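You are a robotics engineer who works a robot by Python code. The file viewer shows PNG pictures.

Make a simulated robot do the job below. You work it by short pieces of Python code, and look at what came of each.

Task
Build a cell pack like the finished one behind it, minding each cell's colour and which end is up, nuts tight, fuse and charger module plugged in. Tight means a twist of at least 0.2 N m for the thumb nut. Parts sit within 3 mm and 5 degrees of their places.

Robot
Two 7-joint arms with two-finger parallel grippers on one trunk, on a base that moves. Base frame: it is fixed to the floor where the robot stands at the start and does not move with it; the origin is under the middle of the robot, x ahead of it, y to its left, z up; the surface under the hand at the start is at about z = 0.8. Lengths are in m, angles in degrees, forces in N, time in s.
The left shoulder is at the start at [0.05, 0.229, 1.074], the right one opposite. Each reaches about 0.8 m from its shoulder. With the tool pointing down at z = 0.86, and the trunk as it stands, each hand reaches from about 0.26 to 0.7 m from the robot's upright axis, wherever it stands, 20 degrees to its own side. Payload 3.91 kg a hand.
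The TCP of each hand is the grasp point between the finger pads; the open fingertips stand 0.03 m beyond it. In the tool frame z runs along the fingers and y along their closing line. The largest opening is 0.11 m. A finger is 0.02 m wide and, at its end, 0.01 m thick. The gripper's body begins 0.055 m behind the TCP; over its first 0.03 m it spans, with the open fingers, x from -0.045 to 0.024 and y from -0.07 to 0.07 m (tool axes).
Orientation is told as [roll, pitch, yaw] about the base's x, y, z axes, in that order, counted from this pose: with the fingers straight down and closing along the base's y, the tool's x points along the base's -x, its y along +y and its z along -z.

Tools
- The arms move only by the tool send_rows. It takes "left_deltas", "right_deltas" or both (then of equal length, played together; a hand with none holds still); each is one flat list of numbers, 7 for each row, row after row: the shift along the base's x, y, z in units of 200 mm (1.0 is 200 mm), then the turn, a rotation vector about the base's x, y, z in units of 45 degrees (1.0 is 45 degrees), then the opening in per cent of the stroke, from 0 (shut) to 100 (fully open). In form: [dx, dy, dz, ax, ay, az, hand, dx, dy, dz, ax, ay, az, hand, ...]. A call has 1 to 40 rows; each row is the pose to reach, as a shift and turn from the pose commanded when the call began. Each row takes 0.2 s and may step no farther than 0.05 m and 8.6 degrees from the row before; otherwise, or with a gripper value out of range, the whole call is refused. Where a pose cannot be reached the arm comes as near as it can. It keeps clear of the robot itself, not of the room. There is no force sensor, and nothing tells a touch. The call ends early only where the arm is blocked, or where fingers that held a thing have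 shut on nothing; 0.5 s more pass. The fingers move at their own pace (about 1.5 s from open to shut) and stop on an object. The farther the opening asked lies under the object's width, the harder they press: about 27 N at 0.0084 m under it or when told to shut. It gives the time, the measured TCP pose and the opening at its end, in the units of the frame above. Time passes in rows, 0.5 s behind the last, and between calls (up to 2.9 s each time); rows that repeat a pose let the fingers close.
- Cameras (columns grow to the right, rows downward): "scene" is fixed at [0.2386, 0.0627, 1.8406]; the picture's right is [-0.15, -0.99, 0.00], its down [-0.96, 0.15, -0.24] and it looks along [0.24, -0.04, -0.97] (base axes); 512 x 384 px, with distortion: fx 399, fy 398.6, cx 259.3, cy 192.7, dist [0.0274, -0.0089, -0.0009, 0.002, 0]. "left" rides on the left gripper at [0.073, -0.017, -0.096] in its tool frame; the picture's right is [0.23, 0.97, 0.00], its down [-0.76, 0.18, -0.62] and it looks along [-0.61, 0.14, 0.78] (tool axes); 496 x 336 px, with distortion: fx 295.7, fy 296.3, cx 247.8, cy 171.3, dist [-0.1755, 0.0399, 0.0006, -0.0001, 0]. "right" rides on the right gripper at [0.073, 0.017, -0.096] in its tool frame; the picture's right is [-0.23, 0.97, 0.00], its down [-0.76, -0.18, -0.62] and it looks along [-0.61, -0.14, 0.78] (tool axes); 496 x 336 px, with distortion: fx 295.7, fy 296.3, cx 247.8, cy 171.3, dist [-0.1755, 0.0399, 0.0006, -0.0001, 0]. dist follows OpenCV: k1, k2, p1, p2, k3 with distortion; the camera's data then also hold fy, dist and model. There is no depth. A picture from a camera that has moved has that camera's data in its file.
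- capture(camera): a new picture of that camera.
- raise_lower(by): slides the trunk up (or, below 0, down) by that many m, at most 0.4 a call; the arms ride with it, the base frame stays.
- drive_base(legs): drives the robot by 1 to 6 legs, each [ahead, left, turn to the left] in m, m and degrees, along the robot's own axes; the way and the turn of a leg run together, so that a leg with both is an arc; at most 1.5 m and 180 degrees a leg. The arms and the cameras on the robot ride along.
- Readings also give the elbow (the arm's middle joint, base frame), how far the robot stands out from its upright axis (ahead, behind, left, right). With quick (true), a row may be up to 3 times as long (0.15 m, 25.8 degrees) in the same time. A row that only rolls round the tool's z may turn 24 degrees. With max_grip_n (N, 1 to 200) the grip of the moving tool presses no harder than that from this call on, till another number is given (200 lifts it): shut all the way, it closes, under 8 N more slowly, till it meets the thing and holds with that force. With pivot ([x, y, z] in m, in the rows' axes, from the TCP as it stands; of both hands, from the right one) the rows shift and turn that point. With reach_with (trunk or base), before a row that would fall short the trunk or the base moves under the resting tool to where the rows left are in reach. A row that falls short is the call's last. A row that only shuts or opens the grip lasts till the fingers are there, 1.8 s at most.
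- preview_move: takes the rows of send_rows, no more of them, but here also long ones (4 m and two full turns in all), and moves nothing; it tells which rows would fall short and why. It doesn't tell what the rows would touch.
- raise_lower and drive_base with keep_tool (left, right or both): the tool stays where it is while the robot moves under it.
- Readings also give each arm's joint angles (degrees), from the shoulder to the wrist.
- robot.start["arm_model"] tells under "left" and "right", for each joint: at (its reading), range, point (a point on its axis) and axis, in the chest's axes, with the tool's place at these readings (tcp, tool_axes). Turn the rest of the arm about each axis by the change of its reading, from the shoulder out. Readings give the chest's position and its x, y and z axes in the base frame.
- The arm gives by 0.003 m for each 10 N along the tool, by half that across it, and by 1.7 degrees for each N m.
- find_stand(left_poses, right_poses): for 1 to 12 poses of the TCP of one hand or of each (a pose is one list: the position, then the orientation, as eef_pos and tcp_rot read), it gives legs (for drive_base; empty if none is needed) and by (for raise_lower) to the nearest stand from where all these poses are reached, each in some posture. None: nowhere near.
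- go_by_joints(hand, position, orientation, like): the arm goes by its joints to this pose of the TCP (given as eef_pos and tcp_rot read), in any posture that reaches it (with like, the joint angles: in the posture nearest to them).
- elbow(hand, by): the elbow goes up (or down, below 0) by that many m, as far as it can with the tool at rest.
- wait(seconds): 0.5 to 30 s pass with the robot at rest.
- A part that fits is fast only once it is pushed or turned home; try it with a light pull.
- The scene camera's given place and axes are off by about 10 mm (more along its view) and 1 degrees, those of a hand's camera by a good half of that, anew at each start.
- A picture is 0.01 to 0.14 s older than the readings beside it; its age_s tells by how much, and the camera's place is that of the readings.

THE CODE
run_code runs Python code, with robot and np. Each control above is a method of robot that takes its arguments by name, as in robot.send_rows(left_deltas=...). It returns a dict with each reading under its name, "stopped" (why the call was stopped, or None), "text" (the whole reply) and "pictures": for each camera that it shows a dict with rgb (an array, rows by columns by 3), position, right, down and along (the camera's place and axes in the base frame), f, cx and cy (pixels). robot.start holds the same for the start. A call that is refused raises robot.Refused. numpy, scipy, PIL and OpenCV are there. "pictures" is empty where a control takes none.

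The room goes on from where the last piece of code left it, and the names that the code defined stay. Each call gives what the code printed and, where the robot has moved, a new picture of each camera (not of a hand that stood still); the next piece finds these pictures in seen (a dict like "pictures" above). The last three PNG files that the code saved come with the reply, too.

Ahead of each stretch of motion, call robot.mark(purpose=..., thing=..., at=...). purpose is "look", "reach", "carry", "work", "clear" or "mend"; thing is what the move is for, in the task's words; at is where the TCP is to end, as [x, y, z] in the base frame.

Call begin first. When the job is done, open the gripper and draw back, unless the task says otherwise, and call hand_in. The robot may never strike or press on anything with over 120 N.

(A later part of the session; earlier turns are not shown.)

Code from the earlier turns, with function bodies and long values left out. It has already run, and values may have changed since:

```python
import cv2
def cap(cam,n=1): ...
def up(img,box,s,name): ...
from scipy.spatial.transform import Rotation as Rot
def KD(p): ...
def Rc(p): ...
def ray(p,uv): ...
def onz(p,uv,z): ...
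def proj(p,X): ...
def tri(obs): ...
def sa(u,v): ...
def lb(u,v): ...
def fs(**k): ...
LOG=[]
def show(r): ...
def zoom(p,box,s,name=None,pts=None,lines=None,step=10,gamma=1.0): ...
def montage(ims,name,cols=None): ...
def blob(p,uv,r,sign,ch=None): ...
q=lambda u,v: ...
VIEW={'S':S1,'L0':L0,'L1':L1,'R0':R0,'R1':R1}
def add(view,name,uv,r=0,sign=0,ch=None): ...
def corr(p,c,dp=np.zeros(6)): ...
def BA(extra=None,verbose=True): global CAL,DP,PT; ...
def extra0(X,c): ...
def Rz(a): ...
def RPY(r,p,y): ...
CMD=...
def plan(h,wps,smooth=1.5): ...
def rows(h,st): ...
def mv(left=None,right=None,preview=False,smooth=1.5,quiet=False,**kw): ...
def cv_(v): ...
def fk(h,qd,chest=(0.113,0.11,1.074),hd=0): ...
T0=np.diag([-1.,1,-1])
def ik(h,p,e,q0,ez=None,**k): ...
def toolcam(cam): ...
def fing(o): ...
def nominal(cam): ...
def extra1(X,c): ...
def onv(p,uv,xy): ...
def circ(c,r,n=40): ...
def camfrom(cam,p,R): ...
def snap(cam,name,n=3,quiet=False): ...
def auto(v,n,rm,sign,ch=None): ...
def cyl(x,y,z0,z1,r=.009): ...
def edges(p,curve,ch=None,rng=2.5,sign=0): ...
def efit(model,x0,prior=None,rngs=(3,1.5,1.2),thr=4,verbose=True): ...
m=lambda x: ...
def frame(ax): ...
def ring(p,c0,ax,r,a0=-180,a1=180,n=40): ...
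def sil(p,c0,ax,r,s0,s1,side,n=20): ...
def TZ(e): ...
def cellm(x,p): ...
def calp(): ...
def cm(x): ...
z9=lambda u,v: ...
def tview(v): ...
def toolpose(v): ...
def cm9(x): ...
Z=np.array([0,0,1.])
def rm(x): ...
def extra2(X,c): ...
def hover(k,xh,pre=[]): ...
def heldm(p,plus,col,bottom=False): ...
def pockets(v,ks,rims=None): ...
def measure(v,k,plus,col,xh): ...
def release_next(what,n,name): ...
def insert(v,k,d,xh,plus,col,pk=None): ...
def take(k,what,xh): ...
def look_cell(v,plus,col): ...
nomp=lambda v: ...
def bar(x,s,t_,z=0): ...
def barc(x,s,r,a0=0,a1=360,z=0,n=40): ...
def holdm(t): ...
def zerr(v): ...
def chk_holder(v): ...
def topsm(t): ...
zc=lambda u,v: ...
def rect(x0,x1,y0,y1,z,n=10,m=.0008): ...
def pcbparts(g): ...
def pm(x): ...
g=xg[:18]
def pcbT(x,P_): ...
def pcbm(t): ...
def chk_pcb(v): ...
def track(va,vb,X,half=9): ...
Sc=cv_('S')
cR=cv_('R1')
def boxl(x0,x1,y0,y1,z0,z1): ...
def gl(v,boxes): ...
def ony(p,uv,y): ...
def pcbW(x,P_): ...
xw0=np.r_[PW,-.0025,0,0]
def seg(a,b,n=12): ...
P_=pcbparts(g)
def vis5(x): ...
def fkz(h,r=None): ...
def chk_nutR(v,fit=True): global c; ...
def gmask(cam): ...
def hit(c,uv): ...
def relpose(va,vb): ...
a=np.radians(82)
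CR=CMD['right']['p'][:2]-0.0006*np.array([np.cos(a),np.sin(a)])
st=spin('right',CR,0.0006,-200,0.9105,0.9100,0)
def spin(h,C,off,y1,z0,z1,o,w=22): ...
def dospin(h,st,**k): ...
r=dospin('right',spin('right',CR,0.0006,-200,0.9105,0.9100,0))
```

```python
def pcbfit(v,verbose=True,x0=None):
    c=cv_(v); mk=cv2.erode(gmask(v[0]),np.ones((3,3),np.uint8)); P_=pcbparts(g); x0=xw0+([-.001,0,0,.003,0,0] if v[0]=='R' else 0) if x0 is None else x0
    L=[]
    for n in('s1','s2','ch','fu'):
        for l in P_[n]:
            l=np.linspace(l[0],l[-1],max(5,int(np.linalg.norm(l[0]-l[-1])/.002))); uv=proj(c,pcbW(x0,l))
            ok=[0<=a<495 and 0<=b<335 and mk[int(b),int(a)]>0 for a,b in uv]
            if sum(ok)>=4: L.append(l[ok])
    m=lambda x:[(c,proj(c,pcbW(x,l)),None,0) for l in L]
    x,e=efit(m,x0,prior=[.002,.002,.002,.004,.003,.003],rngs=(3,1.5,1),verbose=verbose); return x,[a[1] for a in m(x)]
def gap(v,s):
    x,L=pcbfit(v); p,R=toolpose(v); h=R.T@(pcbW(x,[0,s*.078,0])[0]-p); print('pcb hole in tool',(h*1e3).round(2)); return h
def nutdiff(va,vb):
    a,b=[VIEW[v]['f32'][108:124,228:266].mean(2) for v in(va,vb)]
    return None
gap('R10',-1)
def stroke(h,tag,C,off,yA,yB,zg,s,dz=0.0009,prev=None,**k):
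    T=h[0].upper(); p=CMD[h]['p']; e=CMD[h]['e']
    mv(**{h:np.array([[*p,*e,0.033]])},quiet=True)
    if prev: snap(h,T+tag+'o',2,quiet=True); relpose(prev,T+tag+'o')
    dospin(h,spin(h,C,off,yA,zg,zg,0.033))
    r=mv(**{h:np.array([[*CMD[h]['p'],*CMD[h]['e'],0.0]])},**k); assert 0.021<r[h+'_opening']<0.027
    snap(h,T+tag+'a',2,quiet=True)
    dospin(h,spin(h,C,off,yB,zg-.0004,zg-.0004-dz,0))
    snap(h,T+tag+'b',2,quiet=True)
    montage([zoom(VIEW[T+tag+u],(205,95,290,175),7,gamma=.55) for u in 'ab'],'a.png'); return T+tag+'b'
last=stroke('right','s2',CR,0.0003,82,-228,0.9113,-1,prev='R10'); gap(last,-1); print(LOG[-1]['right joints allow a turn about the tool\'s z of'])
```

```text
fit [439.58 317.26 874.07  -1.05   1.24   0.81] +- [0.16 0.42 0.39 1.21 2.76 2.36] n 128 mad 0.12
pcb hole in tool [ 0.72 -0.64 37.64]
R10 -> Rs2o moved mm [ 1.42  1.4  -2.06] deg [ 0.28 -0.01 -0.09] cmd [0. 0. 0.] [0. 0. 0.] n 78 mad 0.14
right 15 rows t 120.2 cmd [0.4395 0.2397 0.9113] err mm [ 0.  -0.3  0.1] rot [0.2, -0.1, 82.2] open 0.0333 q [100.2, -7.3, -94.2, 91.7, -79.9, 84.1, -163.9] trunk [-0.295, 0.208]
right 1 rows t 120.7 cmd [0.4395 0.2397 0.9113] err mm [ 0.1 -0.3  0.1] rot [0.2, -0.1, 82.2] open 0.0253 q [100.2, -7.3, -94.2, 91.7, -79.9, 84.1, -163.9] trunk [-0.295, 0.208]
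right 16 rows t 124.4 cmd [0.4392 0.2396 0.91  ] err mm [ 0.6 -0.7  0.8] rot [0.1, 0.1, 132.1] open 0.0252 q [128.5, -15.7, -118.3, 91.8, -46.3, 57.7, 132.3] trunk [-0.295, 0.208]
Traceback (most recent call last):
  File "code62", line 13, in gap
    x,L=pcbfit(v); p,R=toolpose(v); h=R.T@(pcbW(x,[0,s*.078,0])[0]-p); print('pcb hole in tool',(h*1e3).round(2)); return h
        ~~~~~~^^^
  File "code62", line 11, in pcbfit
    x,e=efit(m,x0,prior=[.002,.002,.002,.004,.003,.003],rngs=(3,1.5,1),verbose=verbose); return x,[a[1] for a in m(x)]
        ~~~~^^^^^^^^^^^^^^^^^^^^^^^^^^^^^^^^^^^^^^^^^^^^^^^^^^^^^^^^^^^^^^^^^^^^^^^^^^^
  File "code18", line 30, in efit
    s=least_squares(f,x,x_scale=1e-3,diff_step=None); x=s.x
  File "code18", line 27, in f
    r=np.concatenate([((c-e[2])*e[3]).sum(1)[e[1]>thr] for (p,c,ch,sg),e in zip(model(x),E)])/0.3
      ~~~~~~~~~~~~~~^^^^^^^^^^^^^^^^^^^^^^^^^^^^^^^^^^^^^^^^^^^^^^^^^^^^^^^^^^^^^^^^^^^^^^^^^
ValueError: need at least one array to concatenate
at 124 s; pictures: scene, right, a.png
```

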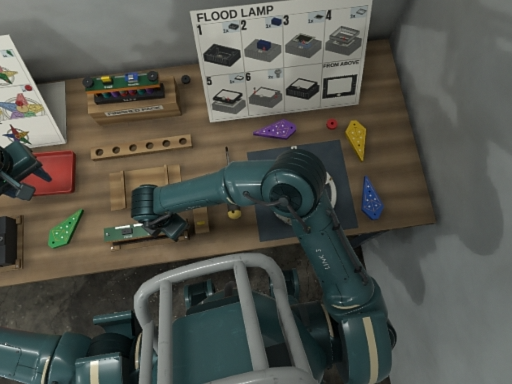

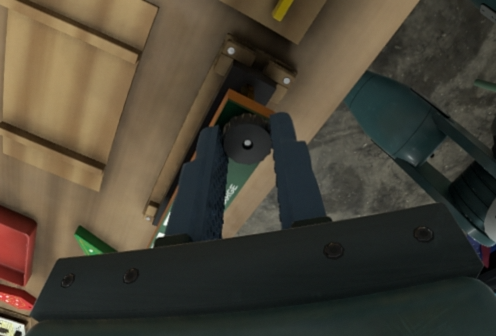

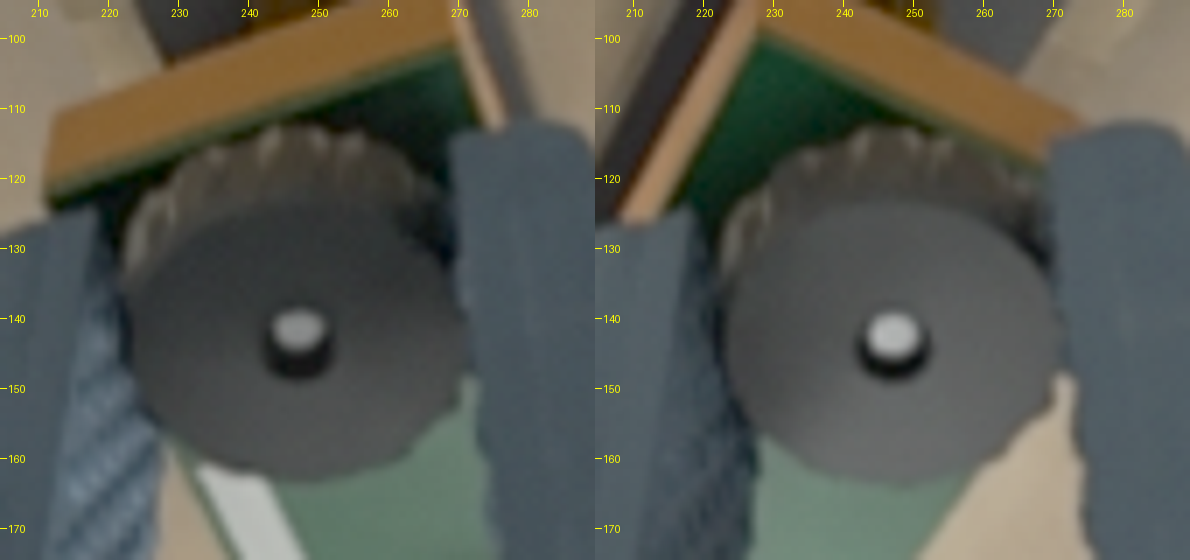

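```python
def lag(v):
    p=VIEW[v]; R3_=RPY(*p['cmd']['e']).as_matrix()@T0
    return np.mean([Rot.from_matrix(R@R3_.T).as_rotvec(degrees=True)[2] for R in p['raw'][2:]])
last='Rs2b'; print(lag('R10'),lag(last)); zg=0.9113; ims=[]
for k in(3,4):
    zg-=0.0007; last=stroke('right','s%d'%k,CR,0.0003,82,-228,zg,-1,prev=last,dz=.0007)
    oa,ob=[VIEW[last[:-1]+u]['read']['right_opening'] for u in 'ab']; print('lag',lag(last),oa,ob)
    ims+=[zoom(VIEW[last[:-1]+u],(205,95,290,175),6,gamma=.55) for u in 'ab']
    if lag(last)>0.45 or abs(oa-ob)>0.0004: break
montage(ims,'a.png',2)
```

```text
0.14852261218708315 0.11225209772227092
Rs2b -> Rs3o moved mm [ 0.38 -0.04 -1.08] deg [-0.02  0.18 -0.23] cmd [0. 0. 0.] [0. 0. 0.] n 49 mad 0.11
right 16 rows t 128.5 cmd [0.4395 0.2397 0.9106] err mm [ 0.7 -0.6  0.3] rot [0.4, -0.1, 82.0] open 0.0329 q [98.6, -7.2, -92.8, 91.7, -81.3, 85.7, -163.5] trunk [-0.295, 0.208]
right 1 rows t 129.0 cmd [0.4395 0.2397 0.9106] err mm [ 0.7 -0.7  0.4] rot [-0.1, -0.1, 82.0] open 0.025 q [98.7, -7.3, -92.9, 91.8, -81.5, 85.7, -163.4] trunk [-0.295, 0.208]
right 16 rows t 132.6 cmd [0.4392 0.2396 0.9095] err mm [-0.  -0.8  0.8] rot [0.2, 0.0, 131.9] open 0.0249 q [126.7, -14.9, -117.0, 91.7, -48.8, 58.9, 133.7] trunk [-0.295, 0.208]
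lag -0.013406742127740887 0.025 0.0249
Rs3b -> Rs4o moved mm [ 0.09  1.16 -0.09] deg [-0.    0.04 -0.1 ] cmd [0. 0. 0.] [0. 0. 0.] n 45 mad 0.11
right 16 rows t 136.9 cmd [0.4395 0.2397 0.9099] err mm [0.7 0.6 0.6] rot [0.0, 0.0, 81.9] open 0.0328 q [98.4, -7.5, -92.7, 91.5, -81.8, 86.0, -163.3] trunk [-0.295, 0.208]
right 1 rows t 137.4 cmd [0.4395 0.2397 0.9099] err mm [0.6 0.6 0.7] rot [0.0, 0.0, 81.9] open 0.0245 q [98.4, -7.5, -92.7, 91.5, -81.8, 86.0, -163.3] trunk [-0.295, 0.208]
right 16 rows t 141.0 cmd [0.4392 0.2396 0.9088] err mm [0.5 0.3 0.7] rot [0.1, -0.2, 131.8] open 0.0244 q [125.6, -14.3, -116.0, 91.7, -50.2, 59.9, 134.8] trunk [-0.295, 0.208]
lag -0.17357164816169063 0.0245 0.0244
at 141 s; pictures: scene, a.png
```

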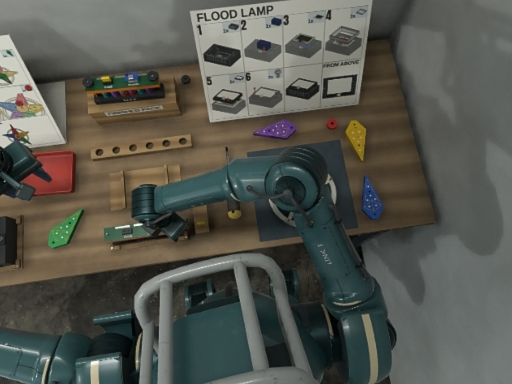

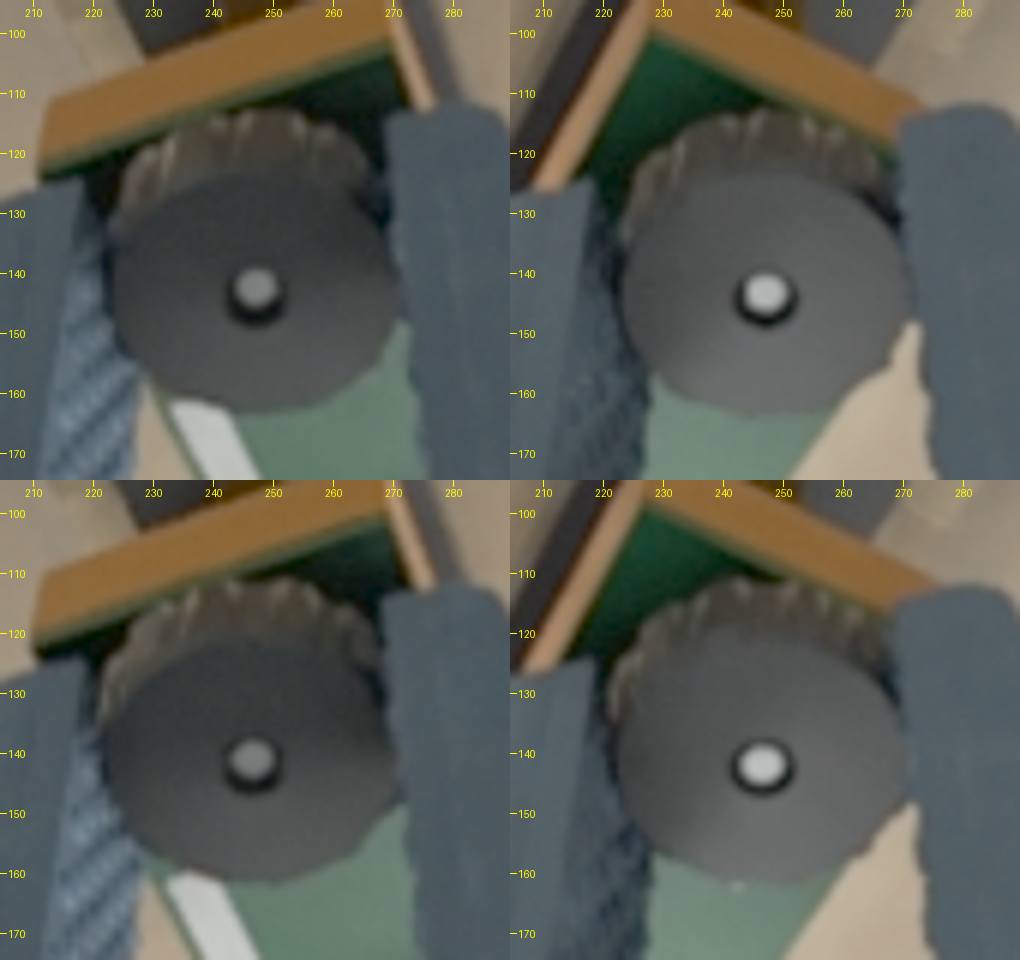

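```python
ims=[]
for k in(5,6):
    zg-=0.0007; last=stroke('right','s%d'%k,CR,0.0003,82,-228,zg,-1,prev=last,dz=.0007)
    oa,ob=[VIEW[last[:-1]+u]['read']['right_opening'] for u in 'ab']; print('lag',lag(last),oa,ob)
    ims+=[zoom(VIEW[last[:-1]+u],(205,95,290,175),6,gamma=.55) for u in 'ab']
    if lag(last)>0.35 or abs(oa-ob)>0.0003: break
montage(ims,'a.png',2)
```

```text
Rs4b -> Rs5o moved mm [ 1.37 -0.33 -0.97] deg [-0.07 -0.39 -0.14] cmd [0. 0. 0.] [0. 0. 0.] n 52 mad 0.12
right 16 rows t 145.2 cmd [0.4395 0.2397 0.9092] err mm [ 2.1  0.4 -0.6] rot [0.2, -0.1, 82.1] open 0.0336 q [98.5, -7.3, -93.0, 91.6, -81.5, 85.5, -163.6] trunk [-0.295, 0.208]
right 1 rows t 145.8 cmd [0.4395 0.2397 0.9092] err mm [ 2.1  0.3 -0.6] rot [0.2, -0.1, 82.1] open 0.0249 q [98.5, -7.3, -93.0, 91.6, -81.5, 85.5, -163.6] trunk [-0.295, 0.208]
right 16 rows t 149.4 cmd [0.4392 0.2396 0.9081] err mm [ 0.2 -0.6 -0.4] rot [0.1, -0.1, 132.2] open 0.0244 q [124.2, -13.9, -115.3, 92.0, -52.4, 60.5, 135.7] trunk [-0.295, 0.208]
lag 0.215980010554463 0.0249 0.0244
at 149 s; pictures: scene, a.png
```

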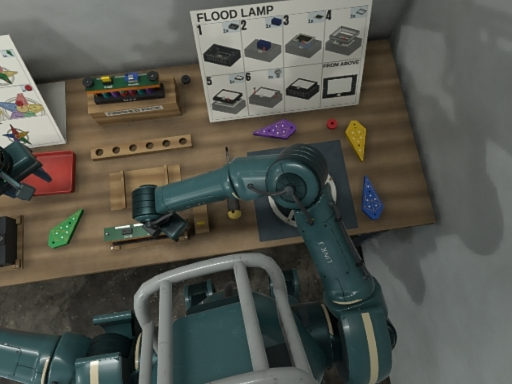

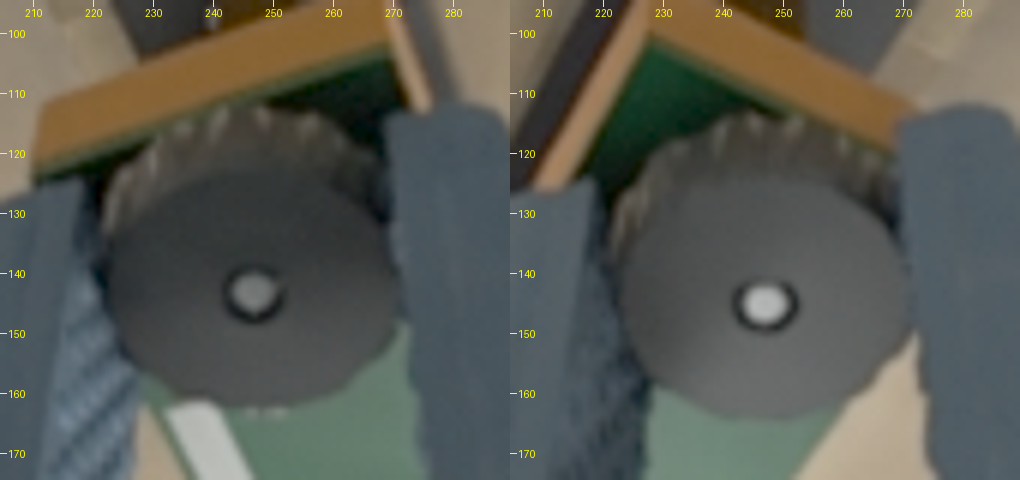

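```python
mv(right=[dict(yaw=-236,w=4)],smooth=1); snap('right','Rt1',3,quiet=True); print('lag',lag('Rt1')); relpose(last,'Rt1')
montage([zoom(VIEW[v],(205,95,290,175),7,gamma=.55) for v in(last,'Rt1')],'a.png',2)
```

```text
right 3 rows t 150.4 cmd [0.4392 0.2396 0.9081] err mm [ 0.3 -0.5 -0.3] rot [0.2, 0.1, 124.6] open 0.0244 q [125.3, -14.5, -116.2, 91.8, -50.7, 59.7, 142.3] trunk [-0.295, 0.208]
lag 0.6772495922910676
Rs5b -> Rt1 moved mm [-0.18 -0.25  0.56] deg [-0.37 -0.13 -7.46] cmd [0. 0. 0.] [ 0.  0. -8.] n 48 mad 0.29
at 150 s; pictures: scene, right, a.png
```

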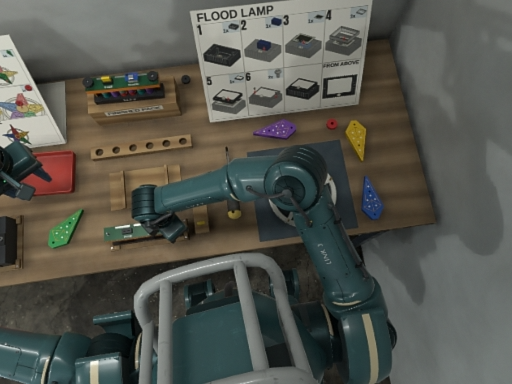

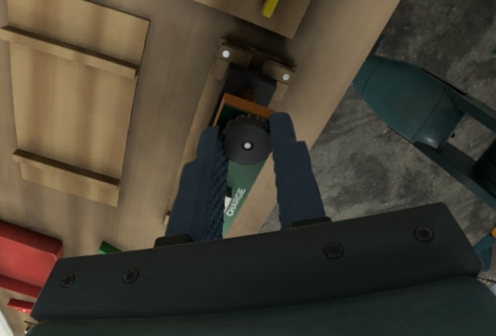

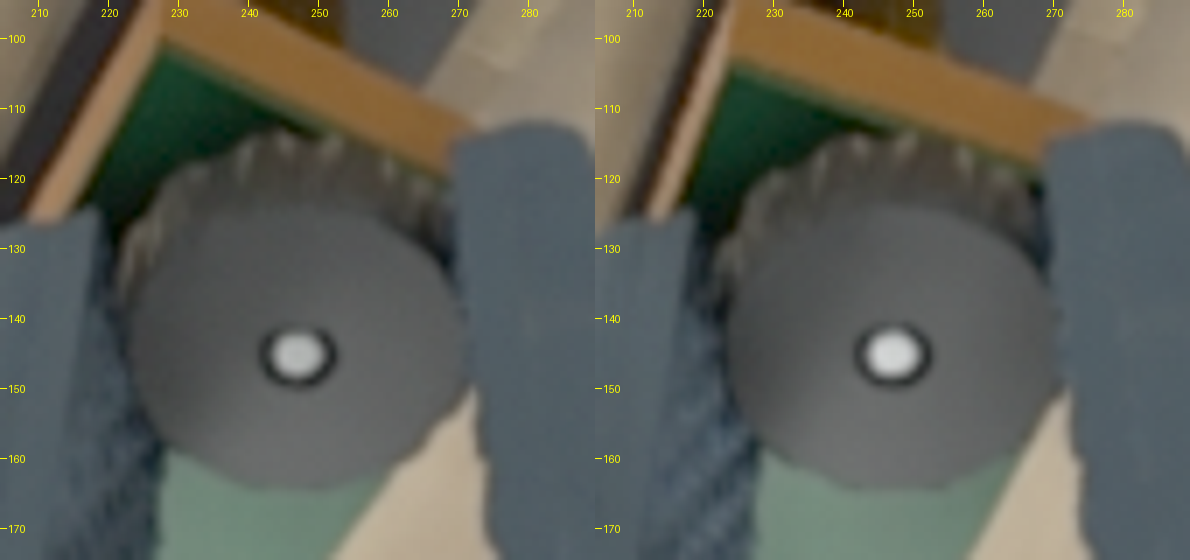

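```python
mv(right=[dict(yaw=-244,w=4)],smooth=1); snap('right','Rt2',3,quiet=True); print('lag',lag('Rt2')); relpose('Rt1','Rt2')
assert lag('Rt2')>0.3
robot.mark(purpose='clear',thing='thumb nut on the right stud',at=[0.44,0.24,0.95])
mv(right=np.array([[*CMD['right']['p'],*CMD['right']['e'],0.034]])); snap('right','Rt3',3,quiet=True); print('lag',lag('Rt3')); relpose('Rt2','Rt3')
montage([zoom(VIEW[v],(205,95,290,175),5,gamma=.55) for v in('Rt1','Rt2','Rt3')],'a.png',3)
```

```text
right 3 rows t 151.2 cmd [0.4392 0.2396 0.9081] err mm [1.  0.1 0.9] rot [0.3, 0.0, 116.9] open 0.025 q [126.3, -15.0, -117.2, 91.6, -48.9, 58.8, 148.8] trunk [-0.295, 0.208]
lag 0.9770844256635517
Rt1 -> Rt2 moved mm [0.52 0.35 1.31] deg [-0.48  0.13 -7.75] cmd [0. 0. 0.] [ 0.  0. -8.] n 45 mad 0.33
right 1 rows t 151.7 cmd [0.4392 0.2396 0.9081] err mm [ 2.2 -0.   0.7] rot [0.4, 0.0, 115.9] open 0.0341 q [126.4, -15.1, -117.3, 91.5, -48.7, 58.7, 149.6] trunk [-0.295, 0.208]
lag -0.07750907554049821
Rt2 -> Rt3 moved mm [1.   0.07 0.02] deg [ 0.01 -0.09 -1.04] cmd [0. 0. 0.] [0. 0. 0.] n 44 mad 0.17
at 152 s; pictures: scene, right, a.png
```

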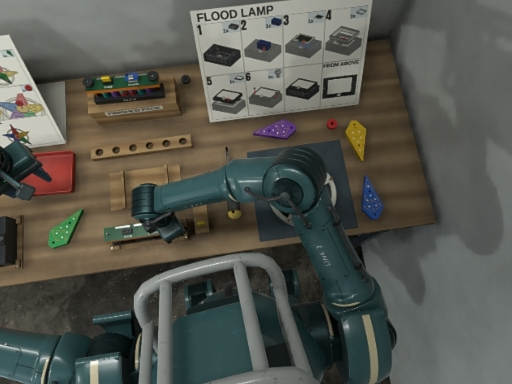

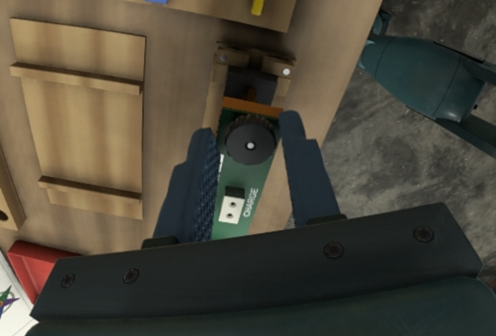

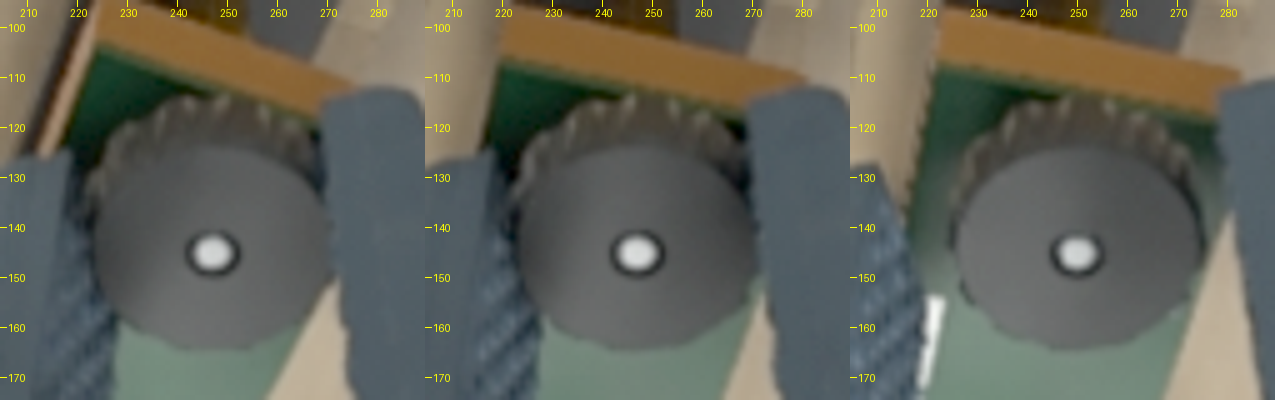

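```python
robot.mark(purpose='clear',thing='thumb nut on the right stud',at=[0.48,0.0,1.05])
r=mv(right=[dict(z=0.935,v=.02),dict(p=[0.48,0.0,1.05],v=.038)],smooth=2); print(r['right_elbow'],r['stands out'])
el=np.array(r['right_elbow'])-[.113,.11,0]; e2=Rz(-32).apply(el)+[.151,.099,0]; print('elbow after',e2); assert e2[1]>-0.34
robot.mark(purpose='reach',thing='second thumb nut',at=[0.72,0.2,1.05])
r=robot.drive_base(legs=[[0.04,0.01,-32]]); LOG.append({k:v for k,v in r.items() if k!='pictures'}); print(r['text'])
```

```text
right 11 rows t 154.4 cmd [0.48 0.   1.05] err mm [ 1.5 -1.8  1.2] rot [0.1, -0.2, 116.0] open 0.0341 q [143.2, 30.4, -120.4, 111.3, -47.3, 78.0, 127.9] trunk [-0.295, 0.208]
[0.3372, -0.262, 1.2899] [0.471, 0.295, 0.572, 0.44]
elbow after [ 0.144  -0.3353  1.2899]
t: 156.4
left_eef_pos: [0.7121, 0.2047, 1.0494]
left_tcp_rot: [0.0, 0.1, -0.3]
left_opening: 0.049
left_joint angles: [129.6, 67.1, -110.2, 97.4, -73.0, 104.5, -118.2]
left_elbow: [0.5604, 0.4522, 1.1575]
right_eef_pos: [0.4047, -0.1813, 1.0507]
right_tcp_rot: [0.0, -0.1, 83.3]
right_opening: 0.0341
right_joint angles: [143.2, 30.2, -120.4, 111.3, -47.3, 77.9, 128.0]
right_elbow: [0.145, -0.3219, 1.2928]
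trunk travel left (down, up): [-0.295, 0.208]
robot x, y, heading: [0.1563, 0.1096, -32.4]
stands out: [0.471, 0.295, 0.572, 0.439]
chest position: [0.1543, 0.1085, 1.0755]
chest axes: [[0.8447, -0.5352, 0.0003], [0.5352, 0.8447, -0.0001], [-0.0002, 0.0003, 1.0]]
at 156 s; pictures: scene, right, left
```

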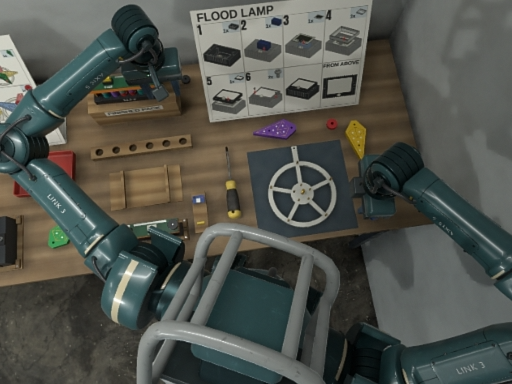

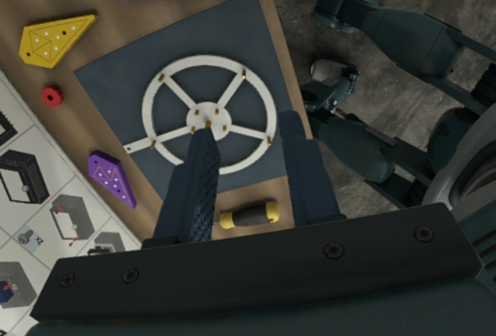

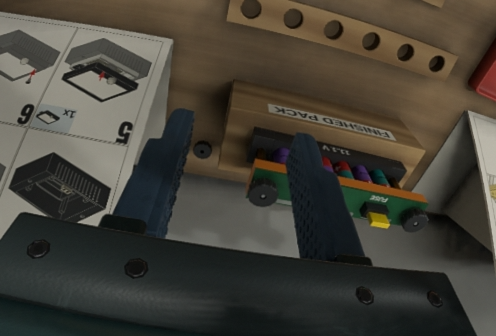

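```python
def rebase(h,yaw,name):
    rd=LOG[-1]; CMD[h].update(p=np.array(rd[h+'_eef_pos']),e=np.array([0,0,yaw])); p=snap(h,name)
    CMD[h]['p']=(p['raw'][0]+p['raw'][1])/2+[0,0,.0007]; CMD[h]['e'][2]+=lag(name); return snap(h,name)
rebase('left',-0.3,'L42'); c=cv_('L42'); print(CMD['left'])
hn=blob(c,(202.5,151.3),4.5,-1); print('nut',hn,onz(c,hn,.811),tri([(c,hn),(Sc,(184.8,78.0)),(cR,(357.5,208.7))]))
for uv in((170,38),(152,90),(135,140),(110,205)): print('sign edge',ony(c,uv,.124))
print('sign foot',onz(c,(172,38.5),.803),'model nut',tri([(c,(263,195)),(Sc,(151.6,75.4))]),'stand',onz(c,(232,82),.8),onz(c,(217,165),.8),'far edge',onz(c,(205,176),.8))
OB=[(0.765,0.845,0.202,0.431,.8,.877),(0.785,0.822,0.227,0.407,.877,.962)]
sg=np.array([[.7325,.125,.803],[.881,.122,1.06]])
zoom(c,(90,20,330,240),4.5,'a.png',gamma=.6,lines=[proj(c,l) for b in OB for l in boxl(*b)]+[proj(c,np.linspace(*sg,20))])
```

```text
L42 cam-cmd [ 1.5  1.  -1.3] tcp-cmd [0. 0. 0.] rot [-0.02  0.02 -0.2 ] [0.  0.1 0. ]
L42 cam-cmd [ 0.8  0.5 -1.4] tcp-cmd [-0.8 -0.5 -0. ] rot [-0.02  0.02 -0.1 ] [0.  0.1 0.1]
{'p': array([0.7129, 0.2052, 1.0494]), 'e': array([ 0.   ,  0.   , -0.401]), 'o': np.float64(0.05)}
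nut [201.6488 151.3427] [0.8727 0.1781 0.811 ] (array([0.8713, 0.1788, 0.8131]), [array([0.4, 0.1]), array([0.2, 0.1]), array([0. , 0.1])])
sign edge [0.7288 0.124  0.8134]
sign edge [0.7634 0.124  0.8787]
sign edge [0.7877 0.124  0.9316]
sign edge [0.8038 0.124  0.9956]
sign foot [0.7318 0.1242 0.803 ] model nut (array([0.7958, 0.2397, 0.965 ]), [array([0.7, 0. ]), array([ 0.2, -0.1])]) stand [0.7709 0.2007 0.8   ] [0.8997 0.2027 0.8   ] far edge [0.9241 0.1881 0.8   ]
at 156 s; pictures: a.png
```

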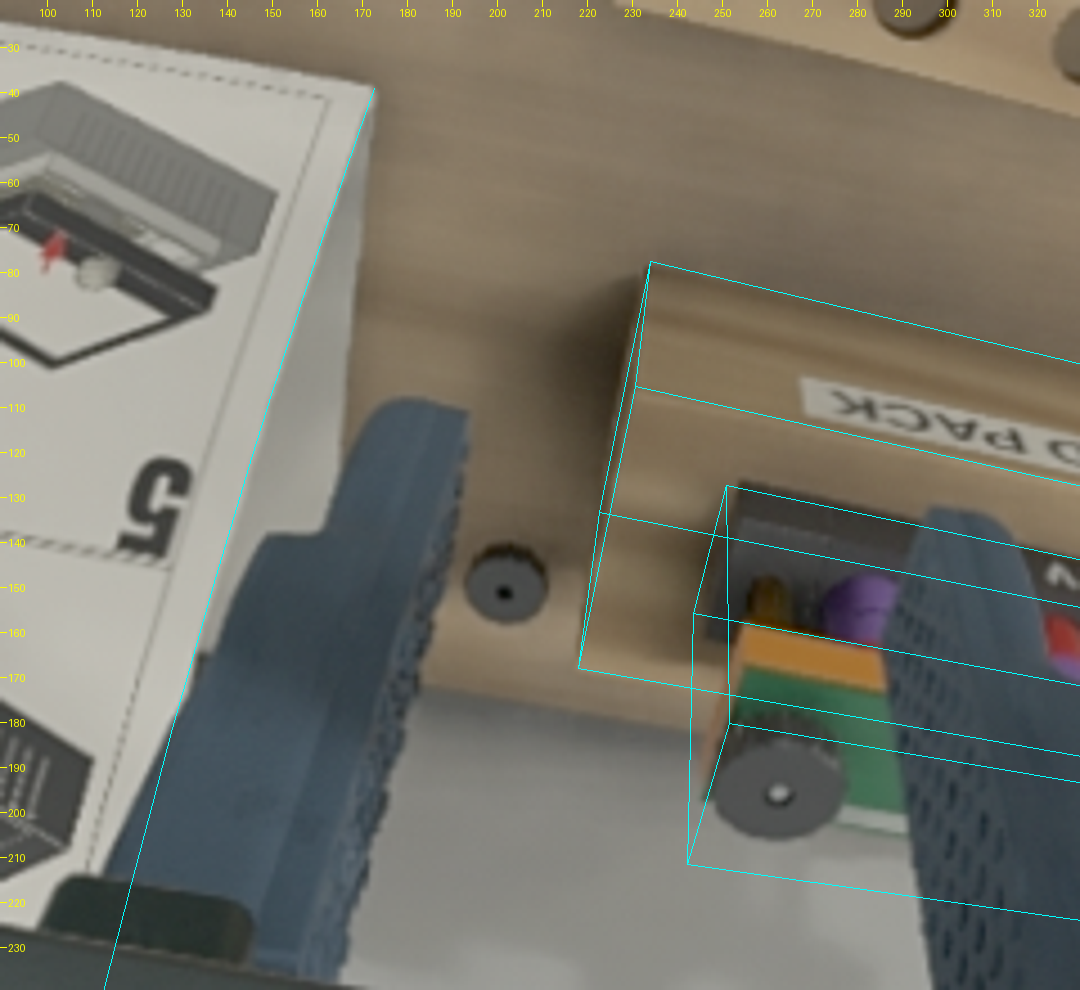

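```python
Lw=[dict(p=[0.855,0.191,1.025],yaw=0,o=0.056,v=.03),dict(p=[0.8722,0.189,1.0],v=.018),dict(z=0.865,v=.018)]
r=mv(left=Lw+[dict(z=.832)],preview=True,smooth=2); assert 'every row' in r['text']
robot.mark(purpose='reach',thing='second thumb nut',at=[0.8722,0.189,0.833])
r=mv(left=Lw,smooth=2); print(r['left_elbow'])
snap('left','L43'); c=cv_('L43'); hn=blob(c,proj(c,[.8725,.1785,.812])[0],8,-1); p,R=toolpose('L43'); print(hn,onz(c,hn,.8115),p)
zoom(c,(150,50,310,190),6,'a.png',gamma=.6,lines=[proj(c,circ(np.r_[onz(c,hn,.8115)[:2],z],.0126)) for z in(.8,.8115)])
```

```text
17 every row is in reach
left 17 rows t 160.2 cmd [0.8722 0.189  0.865 ] err mm [-0.7 -2.6 -0.3] rot [0.0, 0.3, -0.1] open 0.0554 q [98.3, 48.8, -112.0, 54.4, -76.1, 80.7, -144.4] trunk [-0.295, 0.208]
[0.6216, 0.3468, 1.0993]
L43 cam-cmd [ 0.2 -1.6 -0.4] tcp-cmd [-0.7 -2.6 -0.3] rot [-0.12  0.21 -0.2 ] [ 0.   0.3 -0.1]
[225.4528 113.8773] [0.8727 0.1779 0.8115] [0.872  0.1878 0.8648]
at 160 s; pictures: scene, left, a.png
```

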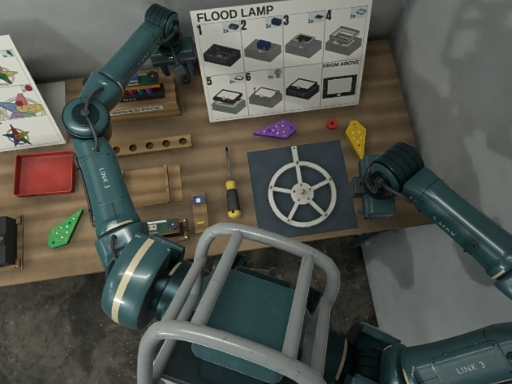

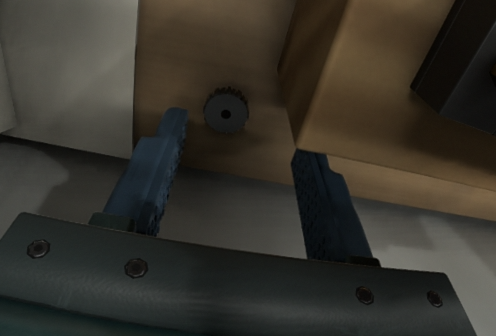

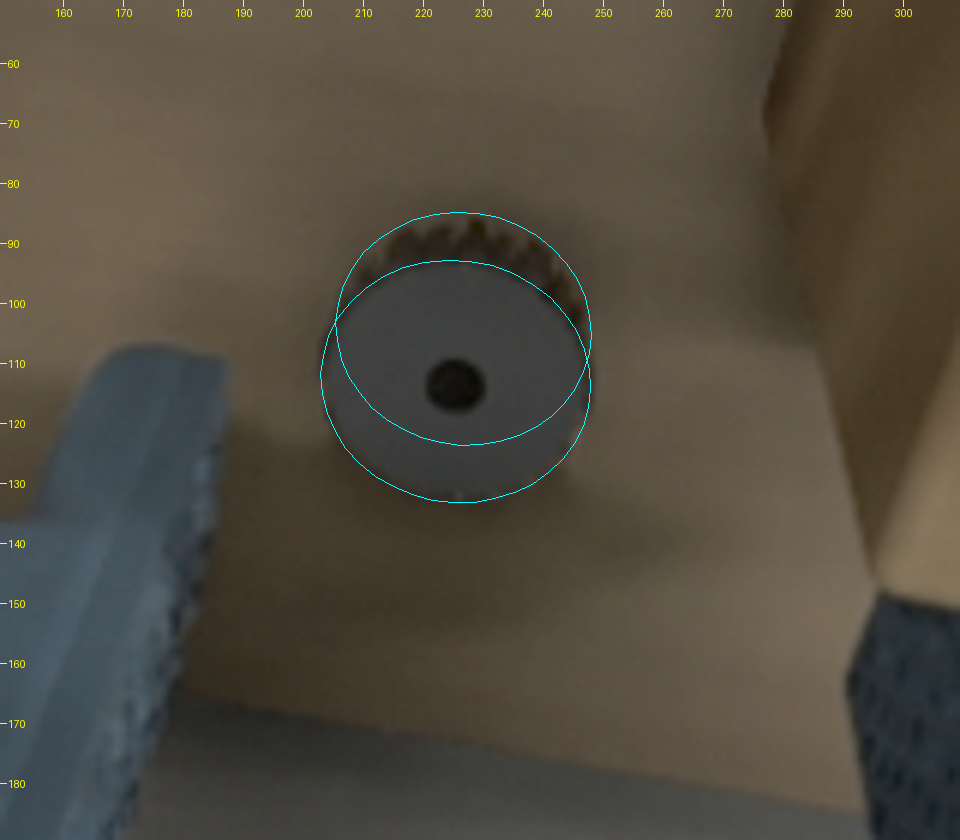

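```python
mv(left=[dict(p=[0.8730,0.189,0.845],v=.014),dict(z=0.8325,v=.008)])
r=mv(left=[dict(o=0.034,n=2),dict(o=0.02,n=2),dict(o=0.0,n=1)],smooth=0.5)
snap('left','L44'); t=tview('L44'); hl=blob(t,proj(t,[0,0,.021])[0],9,-1); p,R=toolpose('L44'); print(hl,onz(t,hl,p[2]-.8115),p)
zoom(t,(180,80,310,200),6,'a.png',gamma=.6)
```

```text
left 5 rows t 161.6 cmd [0.873  0.189  0.8325] err mm [ 0.6 -0.9 -1.5] rot [0.0, 0.3, -0.1] open 0.0554 q [94.1, 48.0, -111.7, 52.7, -76.1, 77.1, -145.1] trunk [-0.295, 0.208]
left 6 rows t 163.3 cmd [0.873  0.189  0.8325] err mm [ 0.7 -1.  -1.6] rot [0.0, 0.3, -0.1] open 0.0243 q [94.1, 47.9, -111.7, 52.7, -76.0, 77.1, -145.1] trunk [-0.295, 0.208]
L44 cam-cmd [ 0.9  0.2 -1.6] tcp-cmd [ 0.7 -1.  -1.6] rot [-0.07  0.28 -0.24] [ 0.   0.3 -0.1]
[241.776  149.6515] [-0.0003  0.0001  0.02  ] [0.8735 0.1888 0.8315]
at 163 s; pictures: scene, left, a.png
```

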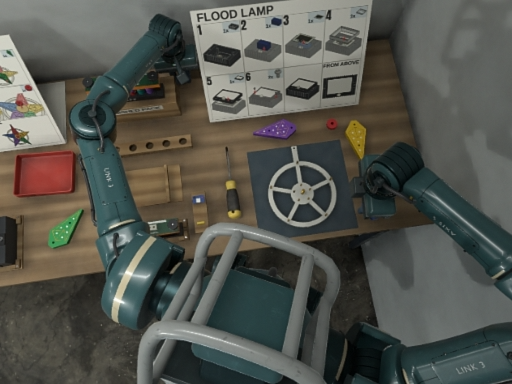

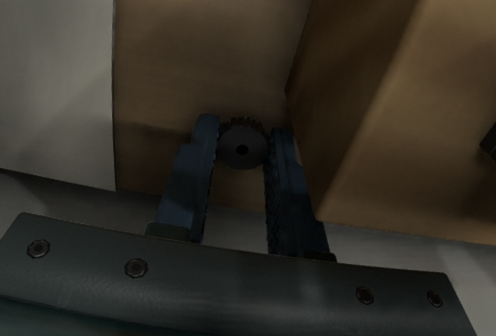

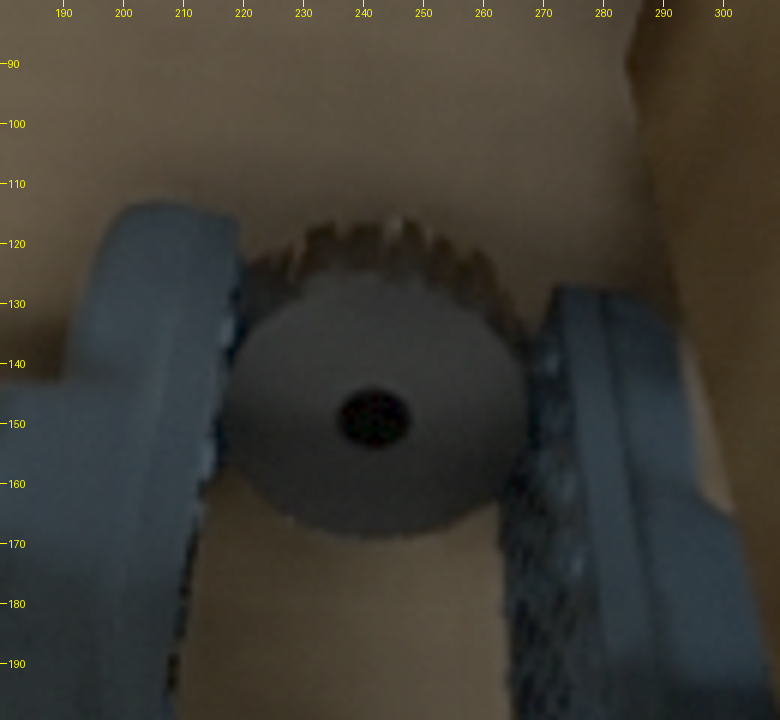

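```python
robot.mark(purpose='carry',thing='second thumb nut, onto the left stud',at=[0.441,0.395,0.912])
r=mv(left=[dict(p=[0.8728,0.1895,0.86],v=.014),dict(z=1.0,v=.022),dict(p=[0.855,0.191,1.025],v=.022),dict(p=[0.64,0.2,1.03],yaw=40,v=.035)],smooth=2)
r=robot.drive_base(legs=[[-0.045,-0.012,32.4]]); LOG.append({k:v for k,v in r.items() if k!='pictures'}); print(r['text'])
rebase('left',r['left_tcp_rot'][2],'L45'); t=tview('L45'); print(blob(t,hl,9,-1),CMD['left'])
c=cv_('L45'); zoom(c,(0,0,496,336),2.5,'a.png',gamma=.7,step=20,lines=[proj(c,pcbW(xw0,l)) for k,L in pcbparts(g).items() for l in L])
```

```text
left 18 rows t 167.3 cmd [0.64 0.2  1.03] err mm [ 1.1 -0.8 -0.7] rot [0.4, 0.1, 39.9] open 0.0243 q [132.8, 72.6, -111.0, 115.1, -70.0, 103.2, -65.2] trunk [-0.295, 0.208]
t: 169.6
left_eef_pos: [0.4675, 0.447, 1.0296]
left_tcp_rot: [0.3, 0.0, 72.5]
left_opening: 0.0243
left_joint angles: [132.8, 72.6, -111.0, 115.1, -70.0, 103.2, -65.3]
left_elbow: [0.2412, 0.6309, 1.1438]
right_eef_pos: [0.4752, -0.0, 1.0506]
right_tcp_rot: [0.2, 0.0, 116.0]
right_opening: 0.0341
right_joint angles: [143.2, 30.2, -120.4, 111.3, -47.3, 77.9, 128.0]
right_elbow: [0.3321, -0.2599, 1.2895]
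trunk travel left (down, up): [-0.295, 0.208]
robot x, y, heading: [0.1115, 0.1165, 0.4]
stands out: [0.428, 0.295, 0.586, 0.439]
chest position: [0.1074, 0.1081, 1.0749]
chest axes: [[1.0, 0.0042, 0.0001], [-0.0042, 1.0, -0.0001], [-0.0001, 0.0001, 1.0]]
L45 cam-cmd [ 1.4  0.7 -0.5] tcp-cmd [0. 0. 0.] rot [-0.02  0.34 -0.19] [ 0.09  0.29 -0.  ]
L45 cam-cmd [ 0.7  0.3 -0.9] tcp-cmd [-0.7 -0.3 -0.5] rot [-0.02  0.34 -0.09] [0.09 0.29 0.09]
[241.6021 149.1689] {'p': array([0.4682, 0.4473, 1.0301]), 'e': array([ 0.    ,  0.    , 72.4075]), 'o': np.float64(0.0)}
at 170 s; pictures: scene, right, left, a.png
```

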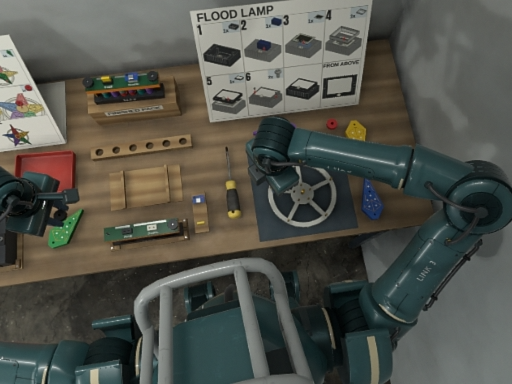

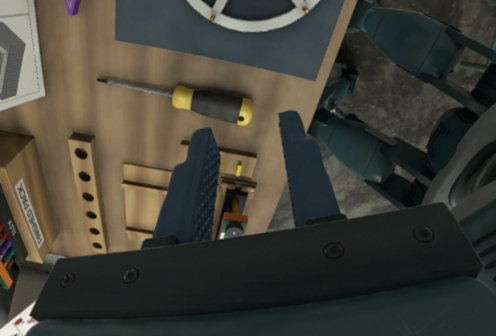

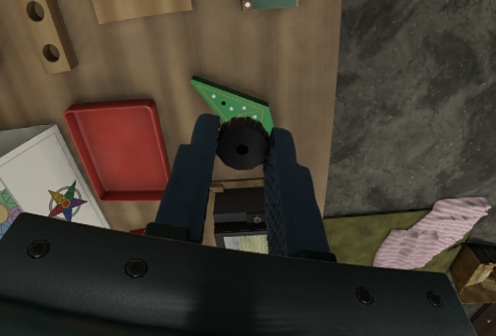

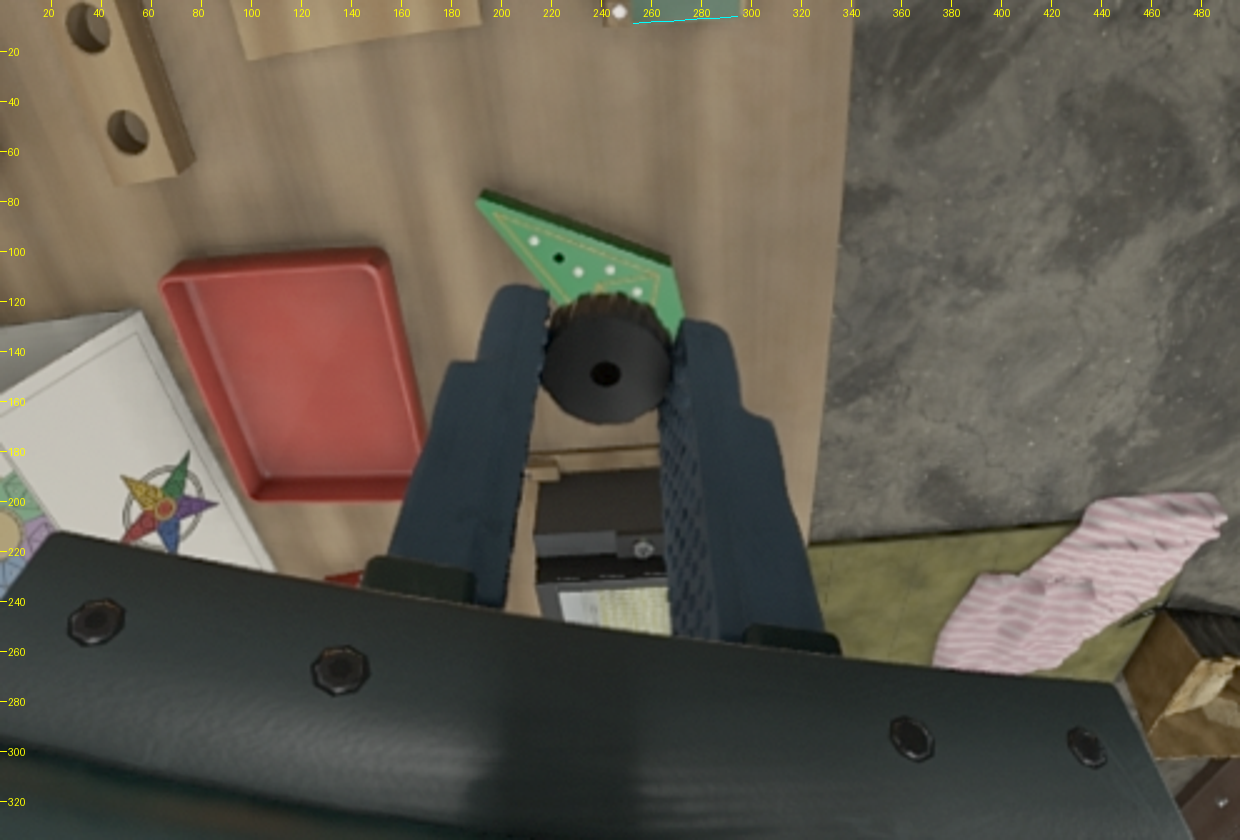

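```python
CMD['left']['e']=np.array([0.28,0.03,72.4]); CMD['right'].update(p=np.array(LOG[-1]['right_eef_pos']),e=np.array([0,0,-244.]))
def rows(h,st):
    c=CMD[h]; R0_=RPY(*c['e']); fl=[]; pv=np.zeros(3)
    for s in st:
        rv=(RPY(*s[3:6])*R0_.inv()).as_rotvec(degrees=True); n=np.linalg.norm(rv)
        if n>1e-6:
            alt=rv*(n-360)/n
            if np.linalg.norm(alt-pv)<np.linalg.norm(rv-pv): rv=alt
        pv=rv; fl+=list((s[:3]-c['p'])/0.2)+list(rv/45)+[float(np.clip(s[6]/0.11*100,0,100))]
    return [float(v) for v in fl]
Lw=[dict(p=[0.4413,0.3952,0.957],e=[0,0,272],w=18)]
r=mv(left=Lw,preview=True,smooth=2); assert 'every row' in r['text']
r=mv(left=Lw,smooth=2,quick=True); print(r["left joints allow a turn about the tool's z of"],r['left_elbow'])
snap('left','L46',4); c=cv_('L46'); t=tview('L46'); hl=blob(t,hl,9,-1); print(hl,onz(t,hl,.020))
zoom(c,(170,50,320,260),5,'a.png',gamma=.7,lines=[proj(c,pcbW(xw0,l)) for k,L in pcbparts(g).items() for l in L],pts=proj(c,[0.4413,0.3952,.8865]))
```

```text
14 every row is in reach
left 14 rows t 172.9 cmd [0.4413 0.3952 0.957 ] err mm [ 0.1  0.1 -1.3] rot [0.0, 0.2, -88.1] open 0.0243 q [134.1, 70.5, -123.9, 129.2, -74.4, 88.1, 145.8] trunk [-0.295, 0.208]
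[320.0, -30.0] [0.2485, 0.6265, 1.1516]
L46 cam-cmd [-0.5  0.3 -0.2] tcp-cmd [ 0.1  0.1 -1.3] rot [ 0.2   0.02 -0.28] [ 0.2   0.01 -0.1 ]
[241.7611 149.2249] [-0.0001  0.      0.02  ]
at 173 s; pictures: scene, left, a.png
```

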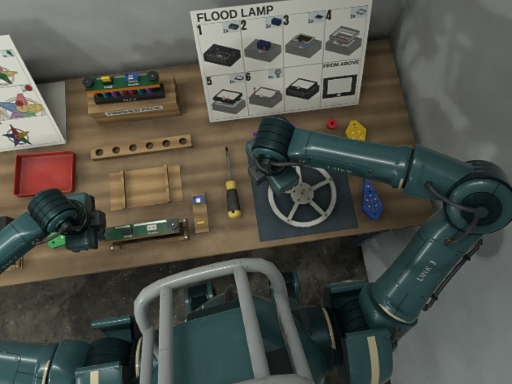

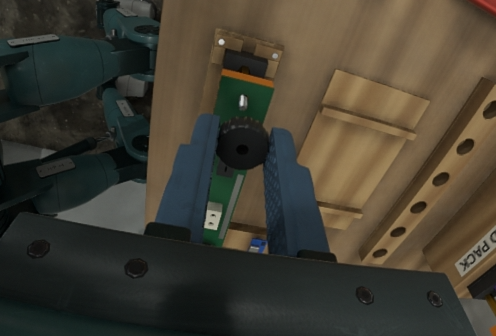

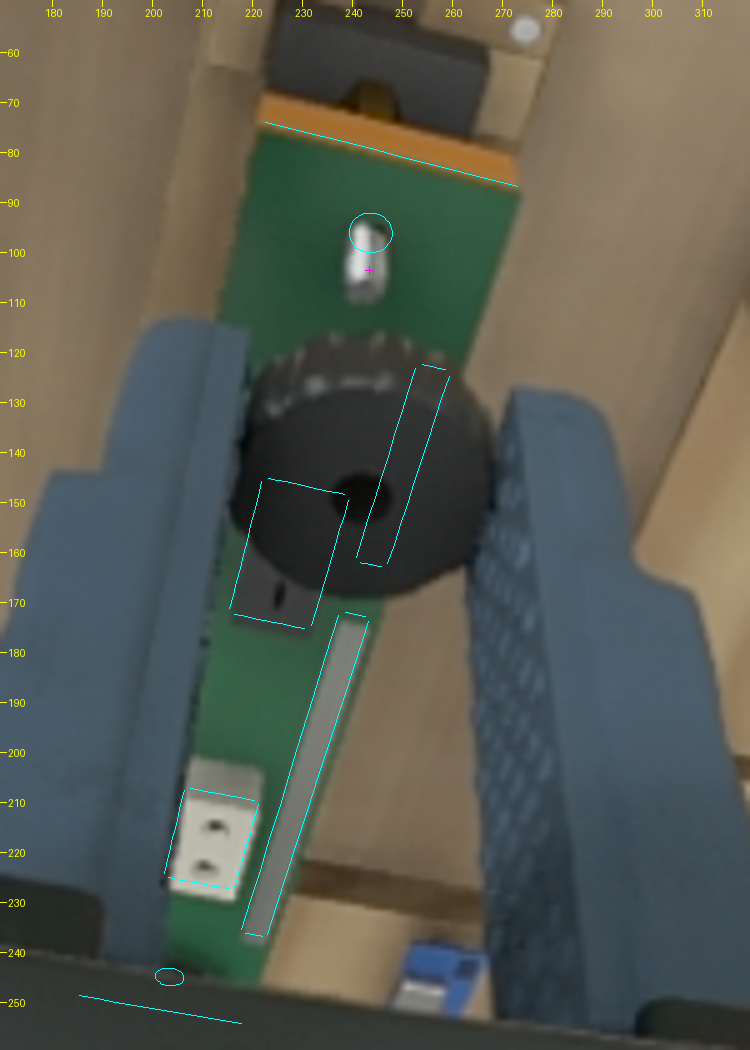

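```python
def vis46(x):
    L=[P_['el'][0]-[0,0,.0016],P_['s1'][0],P_['s1'][1],P_['s1'][2],P_['s1'][3],P_['ch'][0],P_['ch'][1],P_['ch'][2],P_['fu'][0],seg([.017,.088,0],[.017,.068,0]),seg([-.017,.088,-.0016],[-.017,.065,-.0016])]
    return [(c,proj(c,pcbW(x,l)),None,0) for l in L]
xw,e=efit(vis46,xw0+[0,-.001,0,0,0,0],prior=[.002,.002,.001,.003,.002,.002],rngs=(2,1.2,1))
p,R=toolpose('L46'); hole=pcbW(xw,[0,.078,0])[0]; print('hole',hole,'tcp',p)
def studm(x):
    b=np.array([x[0],x[1],hole[2]]); return [(c,sil(c,b,Z,x[2],.003,.010,s,8),[1,0,0],0) for s in(-1,1)]+[(c,ring(c,b,Z,x[2],-50,50,10),[1,0,0],0),(c,ring(c,b+[0,0,x[3]],Z,x[2],110,250,12),[1,0,0],0)]
xs,e=efit(studm,[hole[0],hole[1],.0025,.011],prior=[.001,.001,.0002,.002],rngs=(1.5,1,1))
nutw=p+R@np.r_[onz(t,hl,.020)[:2],.0315]; print('stud-nut',(xs[:2]-nutw[:2])*1e3,'hole-nut',(hole-nutw)*1e3)
zoom(c,(222,80,266,120),16,'a.png',gamma=.8,lines=[a[1] for a in studm(xs)]+[(proj(c,circ(hole,.00275)),(255,255,0))])
```

```text
fit [441.21 316.86 877.31  -1.17   0.92  -1.61] +- [0.05 0.13 0.16 0.71 1.91 1.37] n 114 mad 0.11
hole [0.4413 0.3949 0.8772] tcp [0.4412 0.3953 0.9566]
fit [441.19 394.35   2.29  11.95] +- [0.06 0.13 0.05 0.38] n 38 mad 0.14
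stud-nut [-0.041  -0.9842] hole-nut [  0.0713  -0.4731 -47.8789]
at 173 s; pictures: a.png
```

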